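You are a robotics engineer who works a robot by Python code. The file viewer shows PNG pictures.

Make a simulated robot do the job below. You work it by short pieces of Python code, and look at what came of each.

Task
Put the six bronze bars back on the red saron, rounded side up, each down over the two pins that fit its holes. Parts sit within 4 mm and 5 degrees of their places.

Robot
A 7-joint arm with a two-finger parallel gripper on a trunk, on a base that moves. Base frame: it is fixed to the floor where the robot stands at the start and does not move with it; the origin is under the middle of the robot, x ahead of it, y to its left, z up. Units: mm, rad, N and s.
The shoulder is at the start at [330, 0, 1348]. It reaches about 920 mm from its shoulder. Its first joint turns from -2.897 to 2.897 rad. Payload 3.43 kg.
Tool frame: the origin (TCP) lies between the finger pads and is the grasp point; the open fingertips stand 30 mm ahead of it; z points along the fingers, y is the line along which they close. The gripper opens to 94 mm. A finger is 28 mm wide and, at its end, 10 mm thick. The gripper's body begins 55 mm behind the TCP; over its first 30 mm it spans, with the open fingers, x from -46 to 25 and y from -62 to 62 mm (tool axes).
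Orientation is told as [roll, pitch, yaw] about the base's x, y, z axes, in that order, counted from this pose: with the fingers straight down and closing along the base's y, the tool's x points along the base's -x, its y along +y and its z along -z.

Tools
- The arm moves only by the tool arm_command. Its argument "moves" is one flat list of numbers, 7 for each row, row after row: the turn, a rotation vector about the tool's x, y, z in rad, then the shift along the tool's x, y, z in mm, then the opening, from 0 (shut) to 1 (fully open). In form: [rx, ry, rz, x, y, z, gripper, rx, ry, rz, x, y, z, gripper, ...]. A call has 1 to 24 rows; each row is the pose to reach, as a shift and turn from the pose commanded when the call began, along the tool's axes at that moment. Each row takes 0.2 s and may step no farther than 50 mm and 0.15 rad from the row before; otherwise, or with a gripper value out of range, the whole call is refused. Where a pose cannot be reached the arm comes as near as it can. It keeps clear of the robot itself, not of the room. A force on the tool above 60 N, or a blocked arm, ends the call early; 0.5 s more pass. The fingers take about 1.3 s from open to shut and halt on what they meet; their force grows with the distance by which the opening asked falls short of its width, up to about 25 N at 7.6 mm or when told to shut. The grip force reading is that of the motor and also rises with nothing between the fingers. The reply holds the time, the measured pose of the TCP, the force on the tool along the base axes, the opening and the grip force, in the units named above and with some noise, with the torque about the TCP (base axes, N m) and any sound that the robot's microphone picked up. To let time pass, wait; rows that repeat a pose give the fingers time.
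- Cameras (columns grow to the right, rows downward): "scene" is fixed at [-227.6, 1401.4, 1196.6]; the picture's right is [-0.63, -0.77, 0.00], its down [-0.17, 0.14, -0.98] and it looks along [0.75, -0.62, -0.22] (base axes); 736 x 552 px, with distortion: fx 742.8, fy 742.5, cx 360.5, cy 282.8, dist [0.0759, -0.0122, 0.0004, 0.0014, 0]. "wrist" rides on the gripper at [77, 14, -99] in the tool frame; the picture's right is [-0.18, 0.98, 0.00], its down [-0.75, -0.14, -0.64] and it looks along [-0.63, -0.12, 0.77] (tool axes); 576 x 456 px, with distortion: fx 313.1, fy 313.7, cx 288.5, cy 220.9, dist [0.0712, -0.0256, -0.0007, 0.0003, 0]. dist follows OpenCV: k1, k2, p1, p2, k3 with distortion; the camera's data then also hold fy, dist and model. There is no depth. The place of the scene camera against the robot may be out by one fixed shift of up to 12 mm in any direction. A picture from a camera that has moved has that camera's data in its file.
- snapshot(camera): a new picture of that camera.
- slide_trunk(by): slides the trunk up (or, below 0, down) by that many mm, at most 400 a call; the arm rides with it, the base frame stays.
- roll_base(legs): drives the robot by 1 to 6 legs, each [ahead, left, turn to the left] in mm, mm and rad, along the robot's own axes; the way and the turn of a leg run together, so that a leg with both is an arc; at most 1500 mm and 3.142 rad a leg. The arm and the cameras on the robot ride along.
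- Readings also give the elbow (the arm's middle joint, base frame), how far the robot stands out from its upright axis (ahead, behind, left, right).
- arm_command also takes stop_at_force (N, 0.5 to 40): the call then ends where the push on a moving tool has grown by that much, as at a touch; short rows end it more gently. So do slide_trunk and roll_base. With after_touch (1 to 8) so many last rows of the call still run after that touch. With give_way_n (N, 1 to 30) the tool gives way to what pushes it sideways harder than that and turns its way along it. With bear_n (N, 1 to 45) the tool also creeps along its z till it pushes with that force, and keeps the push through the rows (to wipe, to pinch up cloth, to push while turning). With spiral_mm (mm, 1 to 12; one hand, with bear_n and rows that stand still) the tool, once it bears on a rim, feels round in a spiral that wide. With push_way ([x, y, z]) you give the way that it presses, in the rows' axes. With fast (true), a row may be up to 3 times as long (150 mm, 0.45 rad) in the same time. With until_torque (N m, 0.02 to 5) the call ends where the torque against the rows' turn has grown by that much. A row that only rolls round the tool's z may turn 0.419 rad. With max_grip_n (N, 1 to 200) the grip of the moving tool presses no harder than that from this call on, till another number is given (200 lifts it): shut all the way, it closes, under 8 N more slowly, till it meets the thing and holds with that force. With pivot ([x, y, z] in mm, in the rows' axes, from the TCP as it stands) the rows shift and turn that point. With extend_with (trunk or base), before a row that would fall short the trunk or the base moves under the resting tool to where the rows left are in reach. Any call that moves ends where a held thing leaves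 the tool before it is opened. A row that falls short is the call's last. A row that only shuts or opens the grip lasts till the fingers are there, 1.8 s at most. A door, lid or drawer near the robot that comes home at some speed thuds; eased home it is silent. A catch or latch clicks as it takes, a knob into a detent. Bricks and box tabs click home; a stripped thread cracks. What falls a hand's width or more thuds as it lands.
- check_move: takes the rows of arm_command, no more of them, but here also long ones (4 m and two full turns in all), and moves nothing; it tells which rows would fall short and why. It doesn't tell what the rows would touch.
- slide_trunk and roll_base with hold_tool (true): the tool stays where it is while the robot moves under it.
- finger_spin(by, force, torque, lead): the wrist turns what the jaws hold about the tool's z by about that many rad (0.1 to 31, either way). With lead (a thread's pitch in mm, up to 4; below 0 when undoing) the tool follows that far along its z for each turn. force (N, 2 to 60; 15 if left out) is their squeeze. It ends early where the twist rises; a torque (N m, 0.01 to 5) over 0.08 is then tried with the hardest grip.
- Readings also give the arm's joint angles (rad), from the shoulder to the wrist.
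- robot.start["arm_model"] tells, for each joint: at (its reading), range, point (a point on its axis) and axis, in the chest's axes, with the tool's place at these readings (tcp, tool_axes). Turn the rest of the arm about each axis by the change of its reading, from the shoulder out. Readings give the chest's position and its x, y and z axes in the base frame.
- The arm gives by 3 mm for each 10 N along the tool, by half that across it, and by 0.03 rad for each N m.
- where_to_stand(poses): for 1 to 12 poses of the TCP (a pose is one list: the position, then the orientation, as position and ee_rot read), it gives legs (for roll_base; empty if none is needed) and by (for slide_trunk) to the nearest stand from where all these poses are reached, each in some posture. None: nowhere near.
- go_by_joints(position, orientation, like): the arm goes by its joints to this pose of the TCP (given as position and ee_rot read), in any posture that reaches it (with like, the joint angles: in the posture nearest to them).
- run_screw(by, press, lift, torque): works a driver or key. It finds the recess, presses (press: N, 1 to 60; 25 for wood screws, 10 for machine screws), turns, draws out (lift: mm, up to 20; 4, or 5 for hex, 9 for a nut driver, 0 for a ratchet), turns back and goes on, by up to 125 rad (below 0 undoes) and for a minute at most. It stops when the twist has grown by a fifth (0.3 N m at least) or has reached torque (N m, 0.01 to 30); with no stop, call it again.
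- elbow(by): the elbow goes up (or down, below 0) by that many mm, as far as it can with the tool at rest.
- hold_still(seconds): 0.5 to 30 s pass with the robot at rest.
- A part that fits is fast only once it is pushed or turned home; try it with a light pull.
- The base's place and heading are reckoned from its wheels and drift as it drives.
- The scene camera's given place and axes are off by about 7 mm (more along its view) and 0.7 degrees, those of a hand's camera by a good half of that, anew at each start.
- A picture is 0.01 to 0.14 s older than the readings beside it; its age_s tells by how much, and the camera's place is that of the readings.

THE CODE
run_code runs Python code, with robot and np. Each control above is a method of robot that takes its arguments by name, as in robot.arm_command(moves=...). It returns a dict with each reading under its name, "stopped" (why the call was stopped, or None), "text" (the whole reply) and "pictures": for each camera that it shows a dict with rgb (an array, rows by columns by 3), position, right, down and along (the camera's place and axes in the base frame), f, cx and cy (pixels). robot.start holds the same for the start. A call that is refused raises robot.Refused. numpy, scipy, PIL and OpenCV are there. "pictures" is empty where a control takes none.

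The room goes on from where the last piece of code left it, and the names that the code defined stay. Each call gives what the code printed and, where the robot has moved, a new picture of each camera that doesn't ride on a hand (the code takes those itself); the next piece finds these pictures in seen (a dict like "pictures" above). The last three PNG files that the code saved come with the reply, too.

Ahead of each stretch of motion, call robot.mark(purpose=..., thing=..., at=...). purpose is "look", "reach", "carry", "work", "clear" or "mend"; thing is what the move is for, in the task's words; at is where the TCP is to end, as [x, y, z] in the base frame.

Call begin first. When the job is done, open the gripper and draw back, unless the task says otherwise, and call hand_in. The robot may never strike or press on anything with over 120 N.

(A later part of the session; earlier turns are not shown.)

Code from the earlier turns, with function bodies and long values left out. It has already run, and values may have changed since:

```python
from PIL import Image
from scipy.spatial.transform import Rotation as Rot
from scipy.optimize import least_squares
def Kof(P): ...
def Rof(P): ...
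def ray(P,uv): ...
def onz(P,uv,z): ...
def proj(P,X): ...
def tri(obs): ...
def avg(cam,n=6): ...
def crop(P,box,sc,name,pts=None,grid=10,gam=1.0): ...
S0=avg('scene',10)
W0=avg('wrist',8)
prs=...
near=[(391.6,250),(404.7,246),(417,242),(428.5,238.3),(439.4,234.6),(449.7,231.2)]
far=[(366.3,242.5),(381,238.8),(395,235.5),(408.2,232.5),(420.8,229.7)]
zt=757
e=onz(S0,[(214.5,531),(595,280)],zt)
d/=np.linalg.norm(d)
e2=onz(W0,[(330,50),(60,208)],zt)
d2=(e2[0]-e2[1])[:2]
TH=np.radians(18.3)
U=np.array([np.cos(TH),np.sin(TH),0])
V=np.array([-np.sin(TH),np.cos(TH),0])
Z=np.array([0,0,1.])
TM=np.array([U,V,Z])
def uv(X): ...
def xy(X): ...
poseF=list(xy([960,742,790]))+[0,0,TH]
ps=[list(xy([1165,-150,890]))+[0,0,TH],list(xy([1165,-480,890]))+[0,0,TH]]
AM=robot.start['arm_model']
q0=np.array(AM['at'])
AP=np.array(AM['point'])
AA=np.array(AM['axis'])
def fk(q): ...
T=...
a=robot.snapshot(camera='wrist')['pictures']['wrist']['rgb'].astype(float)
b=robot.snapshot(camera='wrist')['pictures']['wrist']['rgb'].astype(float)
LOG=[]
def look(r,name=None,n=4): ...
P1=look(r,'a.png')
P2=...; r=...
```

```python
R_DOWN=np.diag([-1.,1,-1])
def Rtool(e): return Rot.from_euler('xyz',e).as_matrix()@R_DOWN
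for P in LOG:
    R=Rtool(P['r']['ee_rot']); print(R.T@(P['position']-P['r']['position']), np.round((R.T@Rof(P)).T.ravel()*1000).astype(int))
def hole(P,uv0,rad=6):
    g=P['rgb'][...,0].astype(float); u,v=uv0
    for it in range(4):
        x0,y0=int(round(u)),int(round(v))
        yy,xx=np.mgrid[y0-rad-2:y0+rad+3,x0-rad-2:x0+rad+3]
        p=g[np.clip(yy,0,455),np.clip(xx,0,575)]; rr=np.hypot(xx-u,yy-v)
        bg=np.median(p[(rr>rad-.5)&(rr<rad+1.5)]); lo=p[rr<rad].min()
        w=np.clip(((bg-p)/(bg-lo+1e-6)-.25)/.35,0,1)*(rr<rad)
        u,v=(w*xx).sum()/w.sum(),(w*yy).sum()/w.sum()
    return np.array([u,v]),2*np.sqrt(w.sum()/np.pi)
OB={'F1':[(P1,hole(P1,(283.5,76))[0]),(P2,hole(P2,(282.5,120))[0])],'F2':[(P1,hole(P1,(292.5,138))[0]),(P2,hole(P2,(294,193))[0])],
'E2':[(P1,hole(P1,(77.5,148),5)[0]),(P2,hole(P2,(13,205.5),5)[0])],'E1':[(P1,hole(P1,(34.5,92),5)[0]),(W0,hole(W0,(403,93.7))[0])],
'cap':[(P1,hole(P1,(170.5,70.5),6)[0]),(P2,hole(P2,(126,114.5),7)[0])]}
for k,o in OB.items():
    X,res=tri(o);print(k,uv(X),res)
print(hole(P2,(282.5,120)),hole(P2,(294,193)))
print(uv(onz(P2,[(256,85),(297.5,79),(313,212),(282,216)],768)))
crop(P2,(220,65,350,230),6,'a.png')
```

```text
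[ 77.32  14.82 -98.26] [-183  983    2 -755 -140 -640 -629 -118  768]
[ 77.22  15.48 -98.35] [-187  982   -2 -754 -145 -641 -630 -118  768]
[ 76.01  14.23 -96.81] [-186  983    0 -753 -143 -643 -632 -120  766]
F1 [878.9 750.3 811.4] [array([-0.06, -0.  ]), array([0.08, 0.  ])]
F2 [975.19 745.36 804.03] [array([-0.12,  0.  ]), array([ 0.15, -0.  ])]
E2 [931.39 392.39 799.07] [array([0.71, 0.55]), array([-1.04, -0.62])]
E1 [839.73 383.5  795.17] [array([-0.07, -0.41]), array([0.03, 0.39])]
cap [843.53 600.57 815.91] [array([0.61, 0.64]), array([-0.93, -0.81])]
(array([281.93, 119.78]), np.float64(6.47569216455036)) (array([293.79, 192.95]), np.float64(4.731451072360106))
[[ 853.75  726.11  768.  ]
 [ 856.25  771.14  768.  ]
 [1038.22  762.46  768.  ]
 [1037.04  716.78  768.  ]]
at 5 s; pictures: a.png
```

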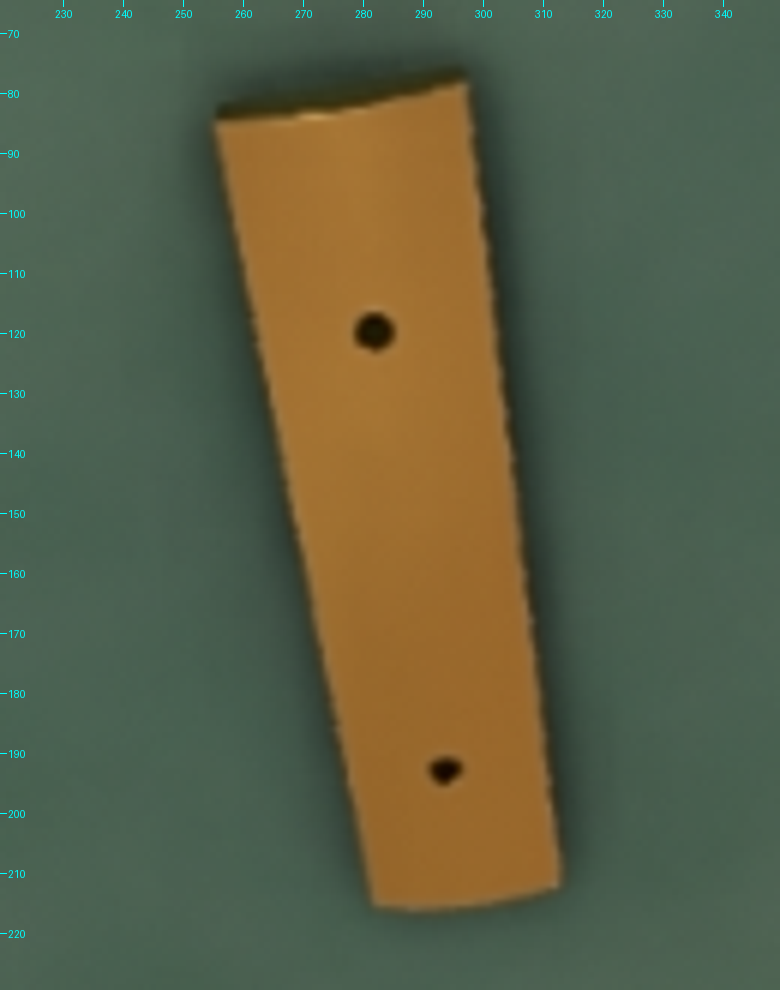

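```python
from scipy.sparse import lil_matrix
CAM_T=np.array([77,14.3,-98.6])
a_=np.arctan2(0.185,0.983); b_=np.arctan2(0.641,0.7675)
CAM_R=np.array([[-np.sin(a_),np.cos(a_),0],[-np.cos(b_)*np.cos(a_),-np.cos(b_)*np.sin(a_),-np.sin(b_)],[-np.sin(b_)*np.cos(a_),-np.sin(b_)*np.sin(a_),np.cos(b_)]]).T
print(CAM_R.T*1000)
W0['stand']=0;P1['stand']=1;P2['stand']=1;S0['id']=-1
def pj(P,R,c,X):
    q=(np.atleast_2d(X)-c)@R; x=q[:,0]/q[:,2];y=q[:,1]/q[:,2];k1,k2,p1,p2,_=P['dist'];r2=x*x+y*y;s=1+k1*r2+k2*r2*r2
    return np.c_[P['f']*(x*s+2*p1*x*y+p2*(r2+2*x*x))+P['cx'],P['fy']*(y*s+p1*(r2+2*y*y)+2*p2*x*y)+P['cy']]
rv=lambda v:Rot.from_rotvec(v).as_matrix()
CAL={'w':np.zeros(6),'s':np.zeros(6)}
def BA(OB,ref,extra=None,sp=0.4,sr=0.0012,verbose=True):
    names=list(OB); pics={P['id']:P for o in OB.values() for P,*_ in o}
    wid=sorted(i for i in pics if i>=0); stands=sorted({pics[i]['stand'] for i in wid}-{ref})
    n0=12;n1=n0+3*len(stands);n2=n1+6*len(wid)
    X0=np.array([tri([(o[0],o[1]) for o in OB[k]])[0] for k in names])
    by={i:[] for i in pics}
    for j,k in enumerate(names):
        for o in OB[k]: by[o[0]['id']].append((j,o[1][0],o[1][1],o[2] if len(o)>2 else 0.35))
    by={i:np.array(v) for i,v in by.items()}
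    def pose(x,i):
        P=pics[i];R=P.setdefault('R',Rof(P));c=np.array(P['position'])
        if i<0: return R@rv(x[6:9]*.008),c+x[9:12]*7
        c=c+R@x[3:6]*2.5;R=R@rv(x[0:3]*.005)
        k=n1+6*wid.index(i);R=rv(x[k:k+3]*sr)@R;c=c+x[k+3:k+6]*sp
        if P['stand']!=ref:
            k=n0+3*stands.index(P['stand']);Q=rv([0,0,x[k+2]*.008]);R=Q@R;c=Q@c+[x[k]*6,x[k+1]*6,0]
        return R,c
    def f(x):
        X=X0+x[n2:].reshape(-1,3);out=[x[:n2]]
        for i,a in by.items():
            R,c=pose(x,i);out.append(((pj(pics[i],R,c,X[a[:,0].astype(int)])-a[:,1:3])/a[:,3:4]).ravel())
        if extra: out.append(np.array(extra(dict(zip(names,X))),float))
        return np.concatenate(out)
    s=least_squares(f,np.zeros(n2+3*len(names)),loss='soft_l1',f_scale=2.5);x=s.x
    C=np.linalg.inv(s.jac.T@s.jac);sd=np.sqrt(np.diag(C))
    X=X0+x[n2:].reshape(-1,3)
    CAL['w']=np.r_[x[0:3]*.005,x[3:6]*2.5];CAL['s']=np.r_[x[6:9]*.008,x[9:12]*7]
    print('chi2',2*s.cost,'dof',len(s.fun)-len(x),'wrist mrad',x[:3]*5,'+-',sd[:3]*5,'mm',x[3:6]*2.5,'+-',sd[3:6]*2.5,'\n scene',x[6:9]*8,x[9:12]*7,'stands',x[n0:n1])
    if verbose:
        for j,k in enumerate(names):
            e=[np.linalg.norm(pj(o[0],*pose(x,o[0]['id']),X[j])[0]-o[1]) for o in OB[k]]
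            if verbose is True or k[0] in verbose: print(k,uv(X[j]),'+-',sd[n2+3*j:n2+3*j+3].round(1),'res',np.round(e,1))
    for i in wid: pics[i]['ba']=pose(x,i); pics[i]['dev']=x[n1+6*wid.index(i):][:6]
    return dict(zip(names,X))
def cal(P):
    Q=dict(P);R=Rof(P);w=CAL['w'];Q['position']=np.array(P['position'])+R@w[3:];R=R@rv(w[:3]);Q['right'],Q['down'],Q['along']=R.T;Q.pop('R',None);return Q
OB['F1'].append((S0,(188.8,443.3)));OB['F2'].append((S0,(138.5,426.5)));OB['E1'].append((S0,(368,369)));OB['cap'].append((S0,(287,401.8)))
for k,(a,b) in prs.items():
    if k in('A1','A2','B1','B2'): OB[k]=[(S0,a),(W0,hole(W0,b,4)[0])]
OB['D2']=[(S0,prs['D2'][0],.7),(W0,prs['D2'][1],.5)];OB['base']=[(S0,prs['base'][0],.7),(W0,prs['base'][1],.7)]
OB['wick']=[(S0,(317.5,341.5),.7),(W0,(527.5,72),.7),(P1,(94,106),.7),(P2,(11,170),.7)]
OB['pl1']=[(S0,(349,393.3),.7),(W0,(461.5,45),.7),(P1,(86,63.5),.7),(P2,(11.5,105.5),.7)]
OB['pl2']=[(S0,(324,407),.7),(W0,(520.5,14.5),.7),(P1,(130.5,54.5),.7),(P2,(72.5,92),.7)]
OB['pl3']=[(S0,(286.5,398),.7),(P1,(152.5,104.5),.7),(P2,(108.5,153),.7)]
def ex(X): return [(X[b+'1'][2]-X[b+'2'][2])/.2 for b in 'ABCDEF' if b+'1' in X and b+'2' in X]
X=BA(OB,1,ex)
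print({b:np.linalg.norm(X[b+'1']-X[b+'2']).round(1) for b in 'ABEF'})
```

```text
[[-184.95  982.75    0.  ]
 [-754.28 -141.96 -641.02]
 [-629.96 -118.56  767.52]]
chi2 22.916317972139794 dof 41 wrist mrad [-6.57  1.31  1.62] +- [4.16 3.59 3.64] mm [ 1.23 -0.2  -0.54] +- [2.48 2.41 2.43] 
 scene [9.78 4.13 0.44] [ 6.65 -8.87 -1.99] stands [ 0.26 -0.54  0.02]
F1 [888.87 750.01 790.95] +- [3.3 2.9 3.5] res [0.  0.1 0.2]
F2 [986.52 745.43 790.93] +- [3.7 3.  3.5] res [0.1 0.1 0.1]
E2 [937.49 386.15 792.47] +- [4.1 3.9 3.8] res [0. 0.]
E1 [845.03 381.32 792.47] +- [3.7 3.7 3.8] res [0.1 0.1 0.1]
cap [849.05 596.16 804.48] +- [3.3 3.1 3.5] res [0.1 0.1 0.1]
A1 [805.09 165.92 793.71] +- [4.2 4.5 4.3] res [0.2 0.1]
A2 [789.77  79.75 793.74] +- [4.4 4.9 4.3] res [0.2 0.1]
B1 [947.14 102.49 789.37] +- [4.9 4.9 4.6] res [0.2 0.1]
B2 [939.42  -9.83 789.34] +- [5.3 5.4 4.6] res [0.3 0.1]
D2 [ 829.64 -284.35  792.61] +- [6.9 8.4 6.3] res [0.3 0.1]
base [1028.1    22.62  778.16] +- [6.1 5.6 5.1] res [0.2 0.2]
wick [858.95 506.06 869.15] +- [3.3 3.4 3.3] res [0.2 0.5 0.2 0.2]
pl1 [825.49 470.97 781.55] +- [3.5 3.5 3.7] res [0.4 0.5 1.  1. ]
pl2 [824.57 541.77 783.19] +- [3.4 3.3 3.6] res [0.9 0.6 0.1 0.4]
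pl3 [894.86 538.16 782.04] +- [3.7 3.4 3.9] res [0.3 0.1 0.2]
{'A': np.float64(87.5), 'B': np.float64(112.6), 'E': np.float64(92.6), 'F': np.float64(97.8)}
at 5 s; pictures: none, as the robot has not moved
```

```python
def tcp_of(P):
    R=Rof(P)@CAM_R.T; return np.array(P['position'])-R@CAM_T,R
def eul(R): return Rot.from_matrix(R@R_DOWN.T).as_euler('xyz')
CMD={}
def sync(P,g):
    p,R=tcp_of(P);CMD.update(p=p,R=R,g=g)
def rows_for(pts,e,g=None,step=42,turn=.135,blend=60,tfrac=(0,1),gfrac=(0,1)):
    p0,R0,g0=CMD['p'],CMD['R'],CMD['g'];g=g0 if g is None else g
    Wp=[p0]+[np.array(p,float) for p in pts];C=[Wp[0]]
    for i in range(1,len(Wp)-1):
        a,b,c=Wp[i-1:i+2];la,lc=np.linalg.norm(a-b),np.linalg.norm(c-b);ba=min(blend,la*.5);bc=min(blend,lc*.5)
        s,t=b+(a-b)/la*ba,b+(c-b)/lc*bc
        C+=[(1-k)**2*s+2*k*(1-k)*b+k*k*t for k in np.linspace(0,1,12)]
    C=np.array(C+[Wp[-1]]);L=np.r_[0,np.cumsum(np.linalg.norm(np.diff(C,axis=0),axis=1)+1e-9)]
    R1=R0 if e is None else (Rtool([0,0,e]) if np.isscalar(e) else (e if np.shape(e)==(3,3) else Rtool(e)))
    w=Rot.from_matrix(R0.T@R1).as_rotvec()
    for n in range(1,60):
        i=np.arange(n);vel=np.minimum(1,np.minimum((i+1)/3.,(n-i)/3.5));s=np.cumsum(vel)/vel.sum()
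        st=np.clip((s-tfrac[0])/(tfrac[1]-tfrac[0]),0,1);sg=np.clip((s-gfrac[0])/(gfrac[1]-gfrac[0]),0,1)
        if np.diff(np.r_[0,s]).max()*L[-1]<=step and np.diff(np.r_[0,st]).max()*np.linalg.norm(w)<=turn:break
    Pn=np.array([np.interp(s*L[-1],L,C[:,k]) for k in range(3)]).T
    return np.c_[st[:,None]*w,(Pn-p0)@R0,(g0+sg*(g-g0))/94.],dict(p=Wp[-1],R=R1,g=g)
def brief(r): print('t',r['time_s'],'stop',r['stopped'],'uv',uv(r['position']),'rot',r['ee_rot'],'F',r['wrist_force'],'T',r['wrist_torque'],'open',r['opening'],r['gripper_force'],'\n q',r['joint angles'],'elbow',uv(r['elbow']),'chest z',r['chest position'][2])
def go(pts,e=None,g=None,check=False,opt={},**kw):
    rows,new=rows_for(pts,e,g,**kw);m=[float(x) for x in rows.ravel()]
    if check: print(len(rows),robot.check_move(moves=m)['text']);return
    r=robot.arm_command(moves=m,**opt);CMD.update(new);brief(r)
    if r['stopped']: print(r['text'])
    return r
STAND=1
def see(r,name=None):
    P=look(r,name);P['stand']=STAND;P['cmd']=dict(CMD);p,R=tcp_of(P)
    print(' pic',P['id'],'tcp',uv(p),'eul mrad',eul(R)*1000,'err to cmd',uv(p-CMD['p']),(eul(R)-eul(CMD['R']))*1000);return P
sync(P1,94.);CMD['p']=CMD['p']-[0,0,160];print(CMD['p'],tcp_of(P2)[0],eul(CMD['R'])*1000)
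cF=(X['F1']+X['F2'])/2;d=X['F2']-X['F1'];yF=np.arctan2(d[1],d[0]);print(cF,yF)
go([cF+[0,0,85]-10*U,cF+[0,0,15]],yF,64,check=True)
robot.mark(purpose='reach',thing='bronze bar at the far left',at=[float(x) for x in cF+[0,0,18]])
r=go([cF+[0,0,80]-10*U],yF,64)
P3=see(r,'a.png')
```

```text
[ 546.27  989.69 1026.6 ] [ 548.71  988.96 1026.  ] [ -0.51   0.07 313.48]
[ 655.49 1004.33  790.94] 0.2725638700187571
9 every row is in reach
t 7.7 stop None uv [926.12 745.51 870.7 ] rot [0.001, -0.001, 0.275] F [1.0, 0.5, 0.2] T [0.01, 0.01, -0.01] open 62.9 0.1 
 q [-1.639, 1.304, 1.501, 1.272, -1.295, -1.559, 0.412] elbow [ 608.56  655.05 1089.6 ] chest z 1186.6
 pic 3 tcp [926.94 746.45 872.29] eul mrad [  0.52  -1.25 276.53] err to cmd [-0.75 -1.27  1.35] [ 0.52 -1.25  3.97]
at 8 s; pictures: scene, a.png
```

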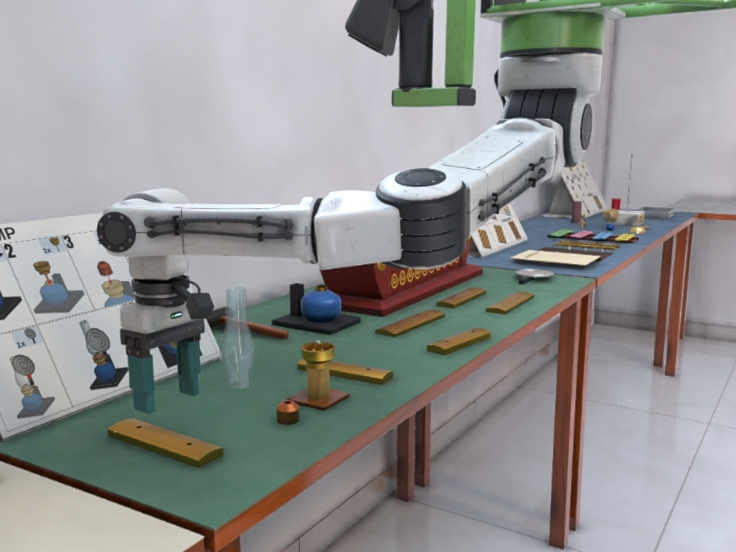

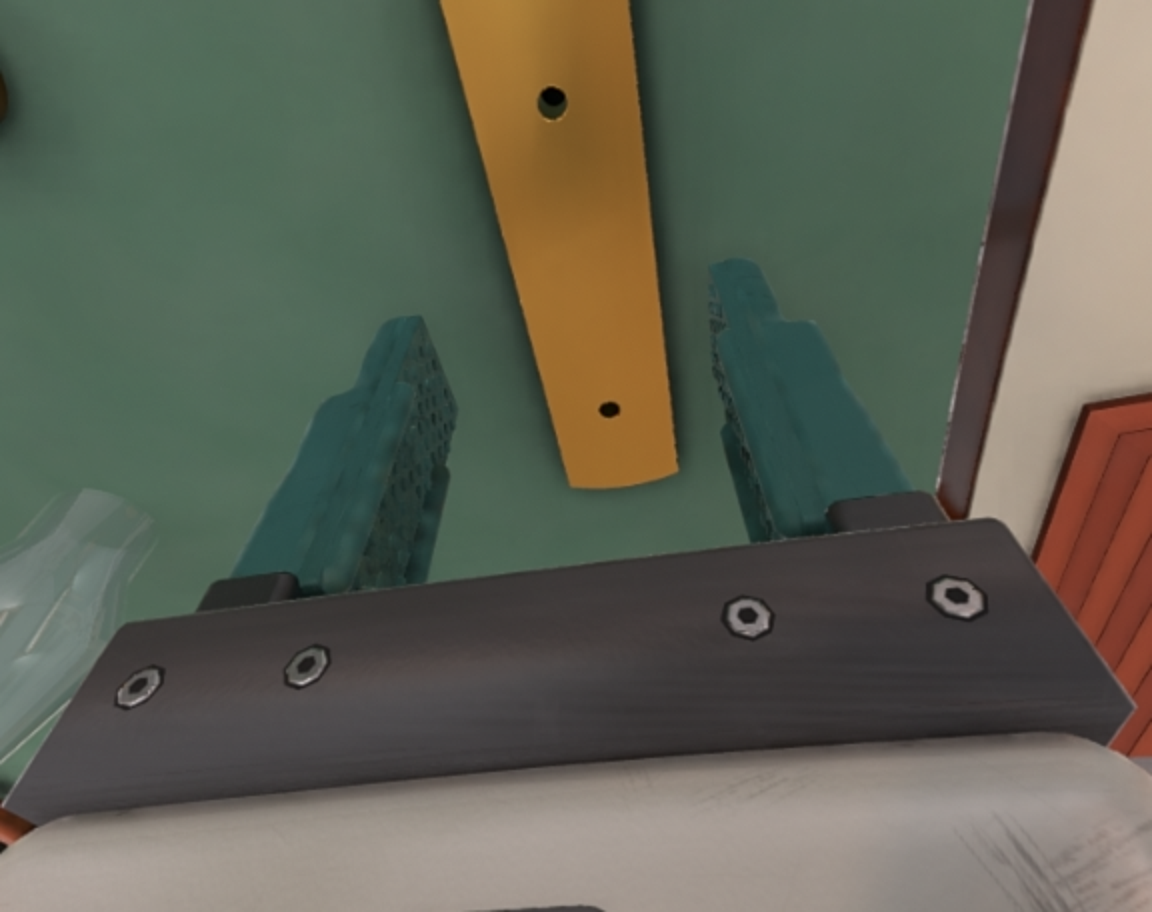

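```python
def fuse(P):
    if 'raw' in P: return
    p,R=tcp_of(P);P['raw']=(p,R);p2=np.array(P['r']['position']);R2=Rtool(P['r']['ee_rot'])
    p=(p+p2)/2;R=R@rv(Rot.from_matrix(R.T@R2).as_rotvec()/2)
    P['position']=p+R@CAM_T;P['right'],P['down'],P['along']=(R@CAM_R).T;P.pop('R',None)
for P in LOG: fuse(P)
def see(r,name=None):
    P=look(r,name);P['stand']=STAND;P['cmd']=dict(CMD);fuse(P);p,R=tcp_of(P)
    print(' pic',P['id'],'tcp',uv(p),'eul mrad',eul(R)*1000,'err to cmd',uv(p-CMD['p']),(eul(R)-eul(CMD['R']))*1000,'cam-read',uv(P['raw'][0]-r['position']));return P
h1=hole(P3,(276,52),12);h2=hole(P3,(304.5,204.5),8);print(h1,h2)
OB['F1'].append((P3,h1[0]));OB['F2'].append((P3,h2[0]))
X=BA(OB,1,ex,sp=.6,verbose='F')
print(np.linalg.norm(X['F1']-X['F2']))
crop(P3,(165,115,405,245),6,'a.png',gam=.7)
crop(P2,(140,110,440,240),5,'b.png',gam=.7)
S3=avg('scene',6);crop(S3,(95,350,235,475),8,'c.png')
```

```text
(array([275.69,  50.92]), np.float64(15.109738490835461)) (array([304.34, 204.43]), np.float64(9.151392271556597))
chi2 20.472576913570006 dof 45 wrist mrad [-1.84  1.75  2.31] +- [2.72 2.82 3.71] mm [ 1.62 -0.44 -0.66] +- [2.52 2.41 2.42] 
 scene [8.71 4.75 1.61] [  9.48 -11.79  -1.68] stands [ 0.29 -0.56  0.23]
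F1 [885.24 751.12 793.58] +- [2.6 2.7 2.9] res [0.1 0.1 0.2 0.1]
F2 [982.17 746.51 793.56] +- [2.9 2.8 3. ] res [0.1 0.1 0.1 0.1]
97.04148313320687
at 8 s; pictures: a.png, b.png, c.png
```

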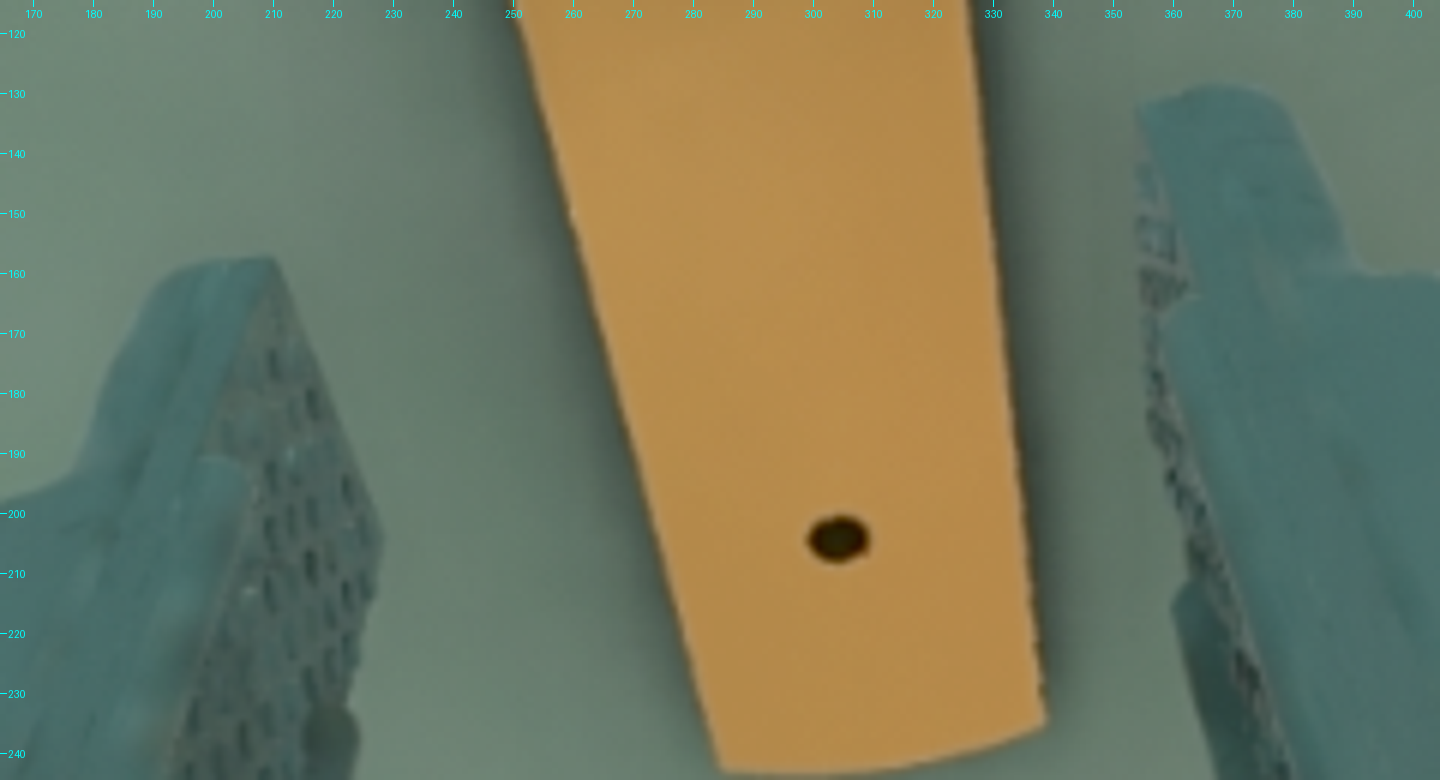

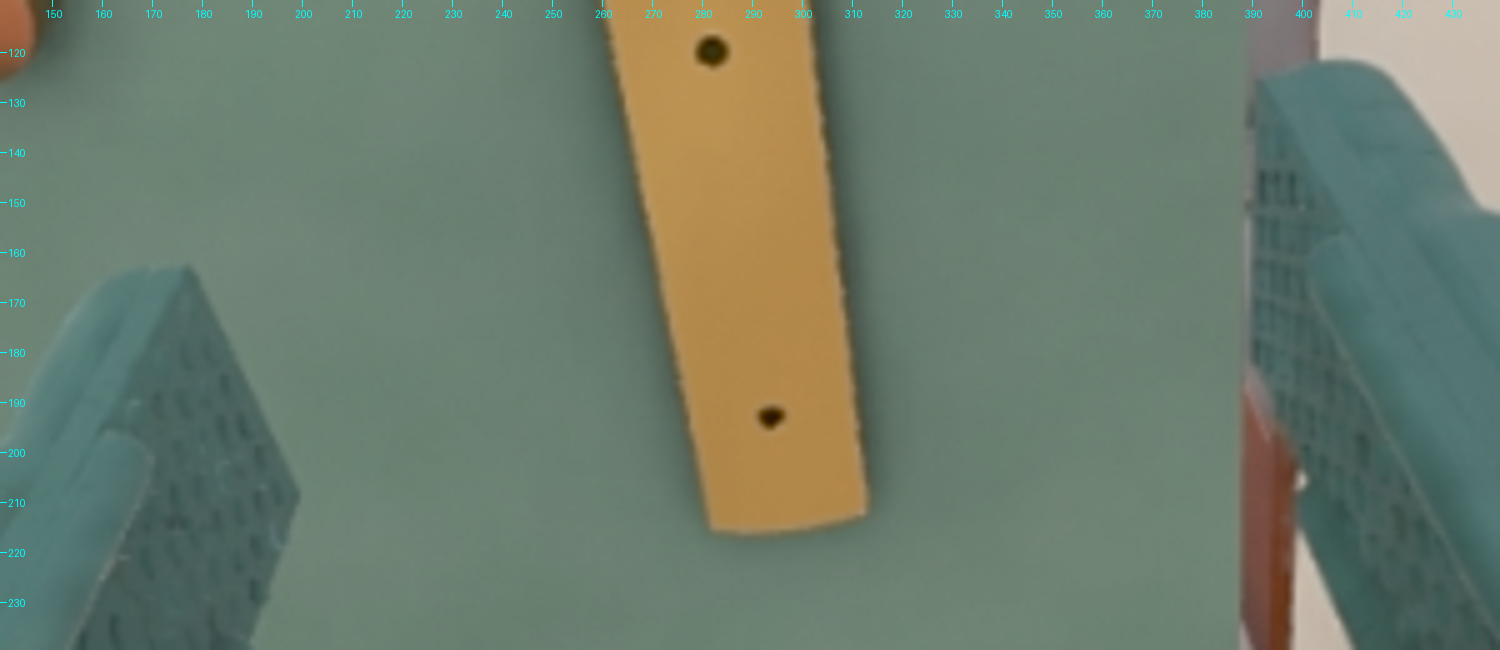

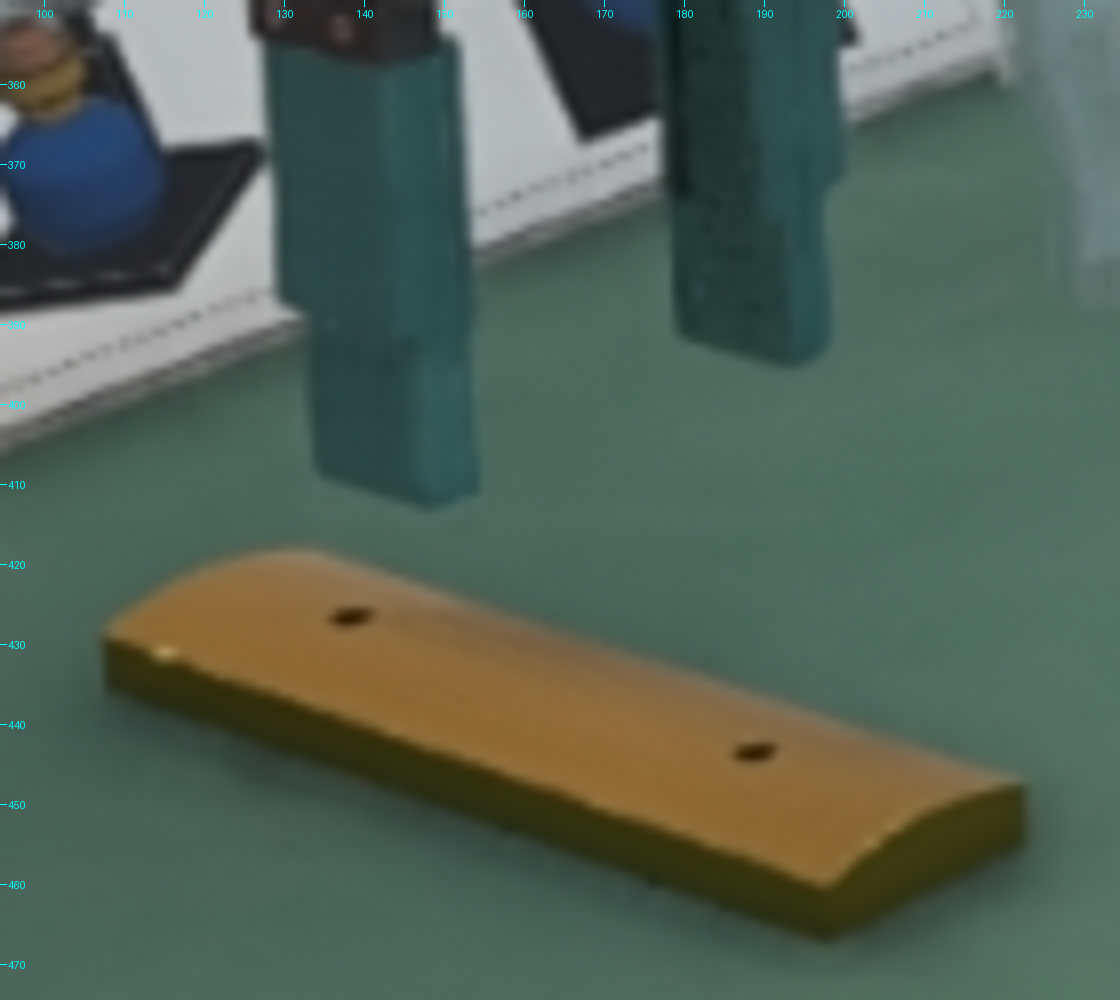

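```python
FO=[((1,-47.0),(177.5,162.3)),((-1,-47.0),(199.5,208.5)),((1,47.0),(391,124.5)),((1,-31.5),(210,157)),((-1,-31.5),(228.7,203.7)),((1,31.5),(353.7,131.7))]
def fres(w,hw,dz=0):
    R=CAM_R@rv(w[:3]);c=CAM_T+CAM_R@w[3:]
    return np.array([pj(P3,R,c,np.array([s*hw,y,30.+dz]))[0]-p for (s,y),p in FO])
print(fres(np.zeros(6),12))
s=least_squares(lambda x:np.r_[fres(np.r_[x[:3]/1000,x[3:6]],x[6]).ravel()/.6,(x[:3]-[-1.8,1.7,2.3])/3,x[3:6]/3],[0,0,0,0,0,0,12]);print(s.x,s.fun, 'tool shift',CAM_R@s.x[3:6])
def calS(P):
    Q=dict(P);R=Rof(S0)@rv(CAL['s'][:3]);Q['position']=np.array(S0['position'])+CAL['s'][3:];Q['right'],Q['down'],Q['along']=R.T;return Q
Sc=calS(S3);p,R=tcp_of(P3)
print(proj(Sc,[p+R@np.array(v) for v in[(12,-31.5,30),(-12,-31.5,30),(12,31.5,30),(11,41,30),(-11,41,30)]]))
# bar model in scene
def barpts(x):
    cx,cy,zt_,yaw,sp,L,Wd,te,tc=x;a=np.array([np.cos(yaw),np.sin(yaw),0]);b=np.array([-a[1],a[0],0]);c=np.array([cx,cy,zt_])
    return np.array([c-a*sp/2,c+a*sp/2]+[c+i*a*L/2+j*b*Wd/2+Z*(k*te-tc) for i,j,k in[(1,1,1),(1,1,0),(-1,1,1),(-1,1,0),(-1,-1,1),(-1,-1,0)]])
ob=np.array([(188.8,443.4),(138.3,426.5),(107.5,428.8),(107.7,435.8),(197.7,460.8),(197.9,467.5),(222.5,447.3),(222.6,454)])
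cF=(X['F1']+X['F2'])/2
s=least_squares(lambda x:np.r_[(proj(Sc,barpts(x))-ob).ravel(),(x[2]-cF[2])*10],[*cF,yF,97,176,42,8,14]);print(s.x,s.fun)
print(uv(onz(cal(P3),[(284.5,243),(339,234.7)],cF[2]-4.5)))
```

```text
[[ 7.3   5.33]
 [ 3.98 -0.46]
 [ 0.65  7.32]
 [ 6.89  5.35]
 [ 3.87 -0.09]
 [ 1.16  6.79]]
[-2.06  1.94  2.15  1.15  0.38  3.88 13.23] [-0.28  0.2  -0.41 -0.15  0.4   0.06  0.85 -0.23  0.38  0.25 -0.9  -0.12 -0.09  0.08 -0.05  0.38  0.13  1.29] tool shift [-2.94  0.62  2.74]
[[191.67 394.86]
 [179.08 391.26]
 [153.63 409.96]
 [146.97 412.22]
 [135.21 408.5 ]]
[ 651.1  1004.15  793.57    0.28   96.36  171.     42.68    9.26   13.93] [ 0.26 -0.11  0.22  0.09 -0.27  0.33 -0.03 -0.21 -0.21 -0.6  -0.1  -0.24 -0.01  0.34  0.15  0.45 -0.  ]
[[1019.84  722.82  789.07]
 [1020.95  766.51  789.07]]
at 8 s; pictures: none, as the robot has not moved
```

```python
import inspect
SF=[]  # (wrist pic, tool point, scene pixel)
SF+=[(P3,(13,-31.5,30),(193,395.5)),(P3,(-13,-31.5,30),(179,391.6)),(P3,(13,31.5,30),(154.4,410.8))]
def BA(OB,ref,extra=None,sp=0.6,sr=0.0012,verbose=True):
    names=list(OB); pics={P['id']:P for o in OB.values() for P,*_ in o}
    wid=sorted(i for i in pics if i>=0); stands=sorted({pics[i]['stand'] for i in wid}-{ref})
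    n0=14;n1=n0+3*len(stands);n2=n1+6*len(wid)
    X0=np.array([tri([(o[0],o[1]) for o in OB[k]])[0] for k in names])
    by={i:[] for i in pics}
    for j,k in enumerate(names):
        for o in OB[k]: by[o[0]['id']].append((j,o[1][0],o[1][1],o[2] if len(o)>2 else 0.25))
    by={i:np.array(v) for i,v in by.items()};RR={i:Rof(P) for i,P in pics.items()}
    def pose(x,i,mount=True):
        P=pics[i];R=RR[i];c=np.array(P['position'])
        if i<0: return R@rv(x[6:9]*.008),c+x[9:12]*7
        if mount: c=c+R@x[3:6]*2.5;R=R@rv(x[0:3]*.005)
        k=n1+6*wid.index(i);R=rv(x[k:k+3]*sr)@R;c=c+x[k+3:k+6]*sp
        if P['stand']!=ref:
            k=n0+3*stands.index(P['stand']);Q=rv([0,0,x[k+2]*.008]);R=Q@R;c=Q@c+[x[k]*6,x[k+1]*6,0]
        return R,c
    def f(x):
        X=X0+x[n2:].reshape(-1,3);out=[x[:n2],fres(np.r_[x[0:3]*.005,x[3:6]*2.5],13.3+x[12],x[13]*.7).ravel()/.6]
        if -1 in pics:
            for P,t,p in SF:
                if P['id'] in pics:
                    R,c=pose(x,P['id'],False);out.append((pj(S0,*pose(x,-1),c+R@CAM_R.T@(np.array(t)-CAM_T))[0]-p)/.5)
        for i,a in by.items():
            R,c=pose(x,i);out.append(((pj(pics[i],R,c,X[a[:,0].astype(int)])-a[:,1:3])/a[:,3:4]).ravel())
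        if extra: out.append(np.array(extra(dict(zip(names,X))),float))
        return np.concatenate(out)
    s=least_squares(f,np.zeros(n2+3*len(names)),loss='soft_l1',f_scale=2.5);x=s.x
    C=np.linalg.inv(s.jac.T@s.jac);sd=np.sqrt(np.diag(C))
    X=X0+x[n2:].reshape(-1,3)
    CAL['w']=np.r_[x[0:3]*.005,x[3:6]*2.5];CAL['s']=np.r_[x[6:9]*.008,x[9:12]*7]
    print('chi2',2*s.cost,'dof',len(s.fun)-len(x),'wrist mrad',x[:3]*5,'+-',sd[:3]*5,'mm',x[3:6]*2.5,'+-',sd[3:6]*2.5,'\n scene',x[6:9]*8,x[9:12]*7,'fing',x[12:14],'stands',x[n0:n1])
    if verbose:
        for j,k in enumerate(names):
            e=[np.linalg.norm(pj(o[0],*pose(x,o[0]['id']),X[j])[0]-o[1]) for o in OB[k]]
            if verbose is True or k[0] in verbose: print(k,uv(X[j]),'+-',sd[n2+3*j:n2+3*j+3].round(1),'res',np.round(e,1))
    for i in wid: pics[i]['ba']=pose(x,i); pics[i]['dev']=x[n1+6*wid.index(i):][:6]
    return dict(zip(names,X))
X=BA(OB,1,ex,verbose='ABDEF');print({b:np.linalg.norm(X[b+'1']-X[b+'2']).round(1) for b in 'ABEF'})
```

```text
chi2 31.78690406756034 dof 63 wrist mrad [-2.15  1.77  1.67] +- [2.54 2.38 2.27] mm [1.19 0.86 3.09] +- [0.38 0.56 0.56] 
 scene [9.01 4.29 2.4 ] [ 15.55 -14.23  -4.11] fing [-0.03 -1.05] stands [ 0.35 -0.16  0.25]
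F1 [888.08 750.03 793.37] +- [0.7 0.6 0.9] res [0.1 0.1 0.1 0.1]
F2 [984.24 745.51 793.35] +- [1.  0.7 0.9] res [0.1 0.  0.1 0.1]
E2 [936.95 389.31 793.38] +- [1.6 1.6 1.6] res [0. 0.]
E1 [845.47 383.9  793.39] +- [1.4 1.6 1.6] res [0.1 0.  0.1]
A1 [806.15 169.81 793.9 ] +- [1.9 2.3 2.3] res [0.1 0. ]
A2 [790.95  84.32 793.94] +- [2.1 2.6 2.3] res [0.1 0. ]
B1 [946.72 107.29 789.84] +- [2.5 2.6 2.5] res [0.3 0.1]
B2 [939.    -3.92 789.78] +- [2.8 3.  2.5] res [0.3 0.1]
D2 [ 830.63 -276.74  792.08] +- [4.7 6.2 4.5] res [0.2 0.1]
{'A': np.float64(86.8), 'B': np.float64(111.5), 'E': np.float64(91.6), 'F': np.float64(96.3)}
at 8 s; pictures: none, as the robot has not moved
```

```python
cF=(X['F1']+X['F2'])/2;d=X['F2']-X['F1'];yF=np.arctan2(d[1],d[0]);print(cF,yF)
p,R=tcp_of(P3);CMD['p']=CMD['p']+0.8*(p-CMD['p']);CMD['R']=Rtool([0,0,eul(R)[2]])
tgt=np.r_[cF[:2],811.]
robot.mark(purpose='reach',thing='bronze bar at the far left',at=[float(x) for x in tgt])
r=go([np.r_[cF[:2],840],tgt],yF,step=20)
P4=see(r,'a.png');S4=avg('scene',6);crop(S4,(95,380,235,485),8,'c.png')
```

```text
[ 654.02 1003.9   793.36] 0.27241289622391823
t 9.0 stop None uv [936.49 749.14 811.6 ] rot [-0.002, 0.002, 0.27] F [-0.6, 0.2, 0.6] T [0.0, -0.01, -0.05] open 62.9 0.0 
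 q [-1.588, 1.218, 1.522, 1.155, -1.229, -1.477, 0.469] elbow [ 627.15  641.52 1061.1 ] chest z 1186.6
 pic 4 tcp [937.19 749.31 811.24] eul mrad [ -2.47   0.79 270.51] err to cmd [1.03 1.54 0.24] [-2.47  0.79 -1.91] cam-read [ 1.41  0.34 -0.72]
at 9 s; pictures: scene, a.png, c.png
```

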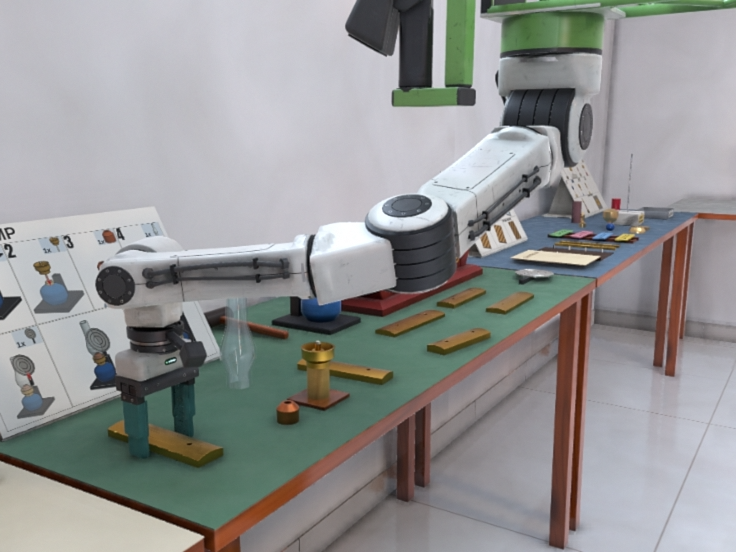

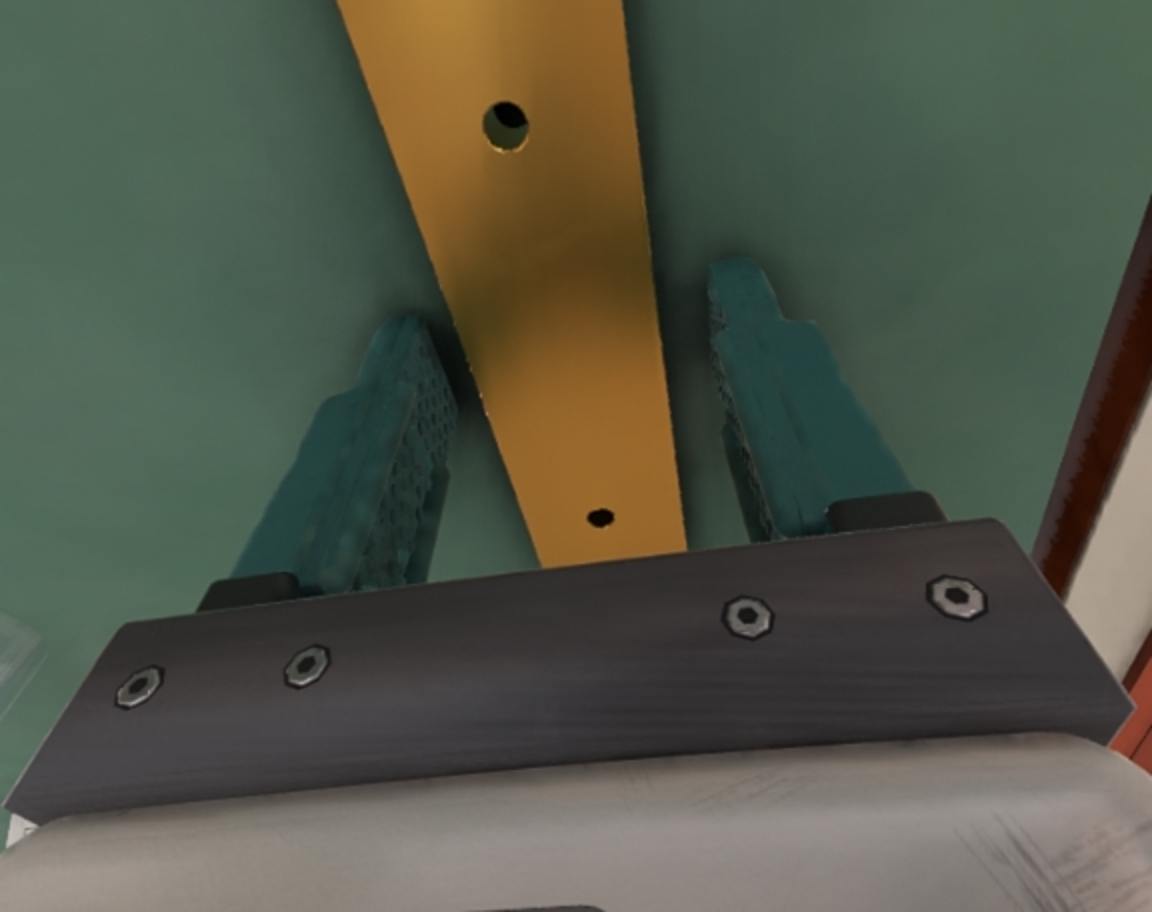

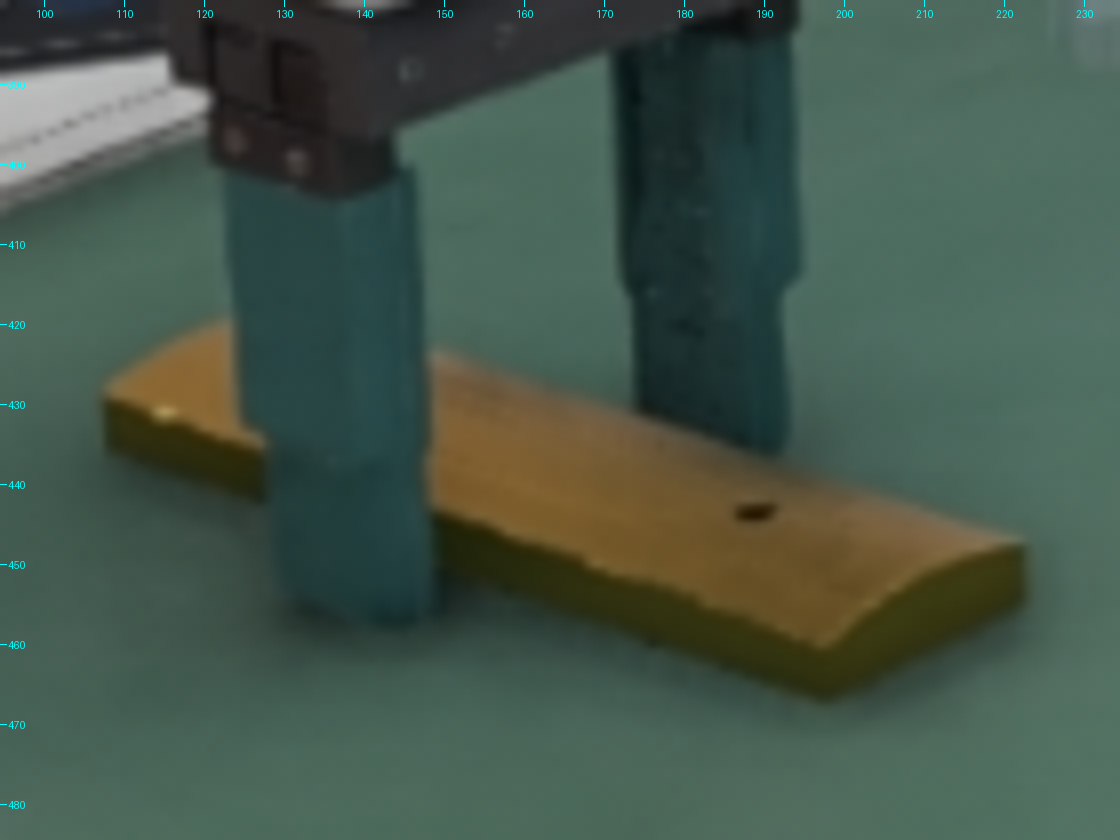

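```python
from scipy.ndimage import map_coordinates,gaussian_filter,gaussian_filter1d
def ehole(P,uv0,rad):
    c,_=hole(P,uv0,rad);g=P['rgb'][...,0].astype(float)
    for it in range(2):
        pts=[];rr=np.arange(0,rad+1.5,.1)
        for a in np.linspace(0,2*np.pi,48,endpoint=False):
            pr=map_coordinates(g,[c[1]+rr*np.sin(a),c[0]+rr*np.cos(a)],order=1)
            dd=gaussian_filter1d(pr,5,order=1);k=np.argmax(dd*(0.4+rr/rad))
            bg=np.median(pr[-15:]);lo=pr[max(k-18,0)];th=(bg+lo)/2
            j=max(k-18,0)+np.argmax(pr[max(k-18,0):]>th);pts.append(c+rr[j]*np.array([np.cos(a),np.sin(a)]))
        pts=np.array(pts)
        def f(x):
            q=(pts-x[:2])@np.array([[1/x[2],x[4]],[x[4],1/x[3]]]);return (np.linalg.norm(q,axis=1)-1)*np.sqrt(x[2]*x[3])
        s=least_squares(f,[*c,rad*.7,rad*.6,0],loss='cauchy',f_scale=.3);c=s.x[:2]
    return c,2*s.x[2:4]
h1=ehole(P4,(253,63),16);h2=ehole(P4,(300,258.5),9);print(h1,h2)
OB['F1'][-1]=(P3,ehole(P3,(276,52),11)[0]);print(OB['F1'][-1][1])
OB['F1'].append((P4,h1[0]));OB['F2'].append((P4,h2[0]))
X=BA(OB,1,ex,verbose='F');SP={'F':np.linalg.norm(X['F1']-X['F2'])};print(SP)
def toolcam():
    Q=dict(P4);w=CAL['w'];Q['position']=CAM_T+CAM_R@w[3:];Q['right'],Q['down'],Q['along']=(CAM_R@rv(w[:3])).T;return Q
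def inhand(P,sp,z0=18,pr=True):
    Tc=toolcam();g=proj(Tc,[[sp/2,0,z0],[-sp/2,0,z0]]);a=ehole(P,g[0],17);b=ehole(P,g[1],9)
    H=onz(Tc,[a[0],b[0]],z0);k=sp/np.linalg.norm(H[0]-H[1]);H=Tc['position']+(H-Tc['position'])*k
    if pr: print('holes px',a,b,'\n tool',H.ravel(),'dia',a[1][0]/313*((H[0]-Tc['position'])@Tc['along']))
    return H
inhand(P4,SP['F'])
def grip(g,n=1):
    r=robot.arm_command(moves=[0,0,0,0,0,0,g/94.]*n);CMD['g']=g;brief(r);return r
r=grip(0);P5=see(r,'a.png');inhand(P5,SP['F'])
```

```text
code14:14: RuntimeWarning: invalid value encountered in sqrt
  q=(pts-x[:2])@np.array([[1/x[2],x[4]],[x[4],1/x[3]]]);return (np.linalg.norm(q,axis=1)-1)*np.sqrt(x[2]*x[3])
(array([252.25,  62.23]), array([22.51, 23.63])) (array([299.96, 258.53]), array([13.29,  9.12]))
[275.55  51.03]
chi2 31.658519909312645 dof 67 wrist mrad [-2.06  1.66  1.69] +- [2.14 2.11 2.25] mm [1.21 0.87 3.1 ] +- [0.34 0.5  0.53] 
 scene [8.87 4.19 2.18] [ 15.44 -14.3   -3.9 ] fing [-0.03 -1.04] stands [ 0.36 -0.17  0.26]
F1 [888.05 749.97 793.35] +- [0.5 0.4 0.7] res [0.1 0.1 0.1 0.1 0. ]
F2 [984.2  745.53 793.33] +- [0.7 0.5 0.7] res [0.1 0.1 0.  0.1 0. ]
{'F': np.float64(96.25469285541098)}
holes px (array([252.24,  62.24]), array([22.52, 23.6 ])) (array([299.96, 258.53]), array([13.29,  9.12])) 
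 tool [ 49.18  -1.68  17.86 -47.07  -1.39  17.86] dia 7.596349357266108
t 10.6 stop None uv [936.65 748.66 811.4 ] rot [-0.002, 0.002, 0.268] F [0.4, -1.6, -0.1] T [-0.18, 0.04, -0.1] open 43.1 25.0 
 q [-1.588, 1.216, 1.52, 1.157, -1.229, -1.477, 0.469] elbow [ 630.5   643.37 1060.2 ] chest z 1186.6
 pic 5 tcp [937.37 748.87 811.04] eul mrad [ -2.45   0.71 269.34] err to cmd [1.21 1.1  0.04] [-2.45  0.71 -3.07] cam-read [ 1.45  0.41 -0.71]
holes px (array([256.44,  61.24]), array([22.06, 24.19])) (array([302.14, 258.45]), array([13.08,  9.15])) 
 tool [ 49.26  -0.21  17.63 -46.99  -0.21  17.63] dia 7.4117081603660315
at 11 s; pictures: scene, a.png
```

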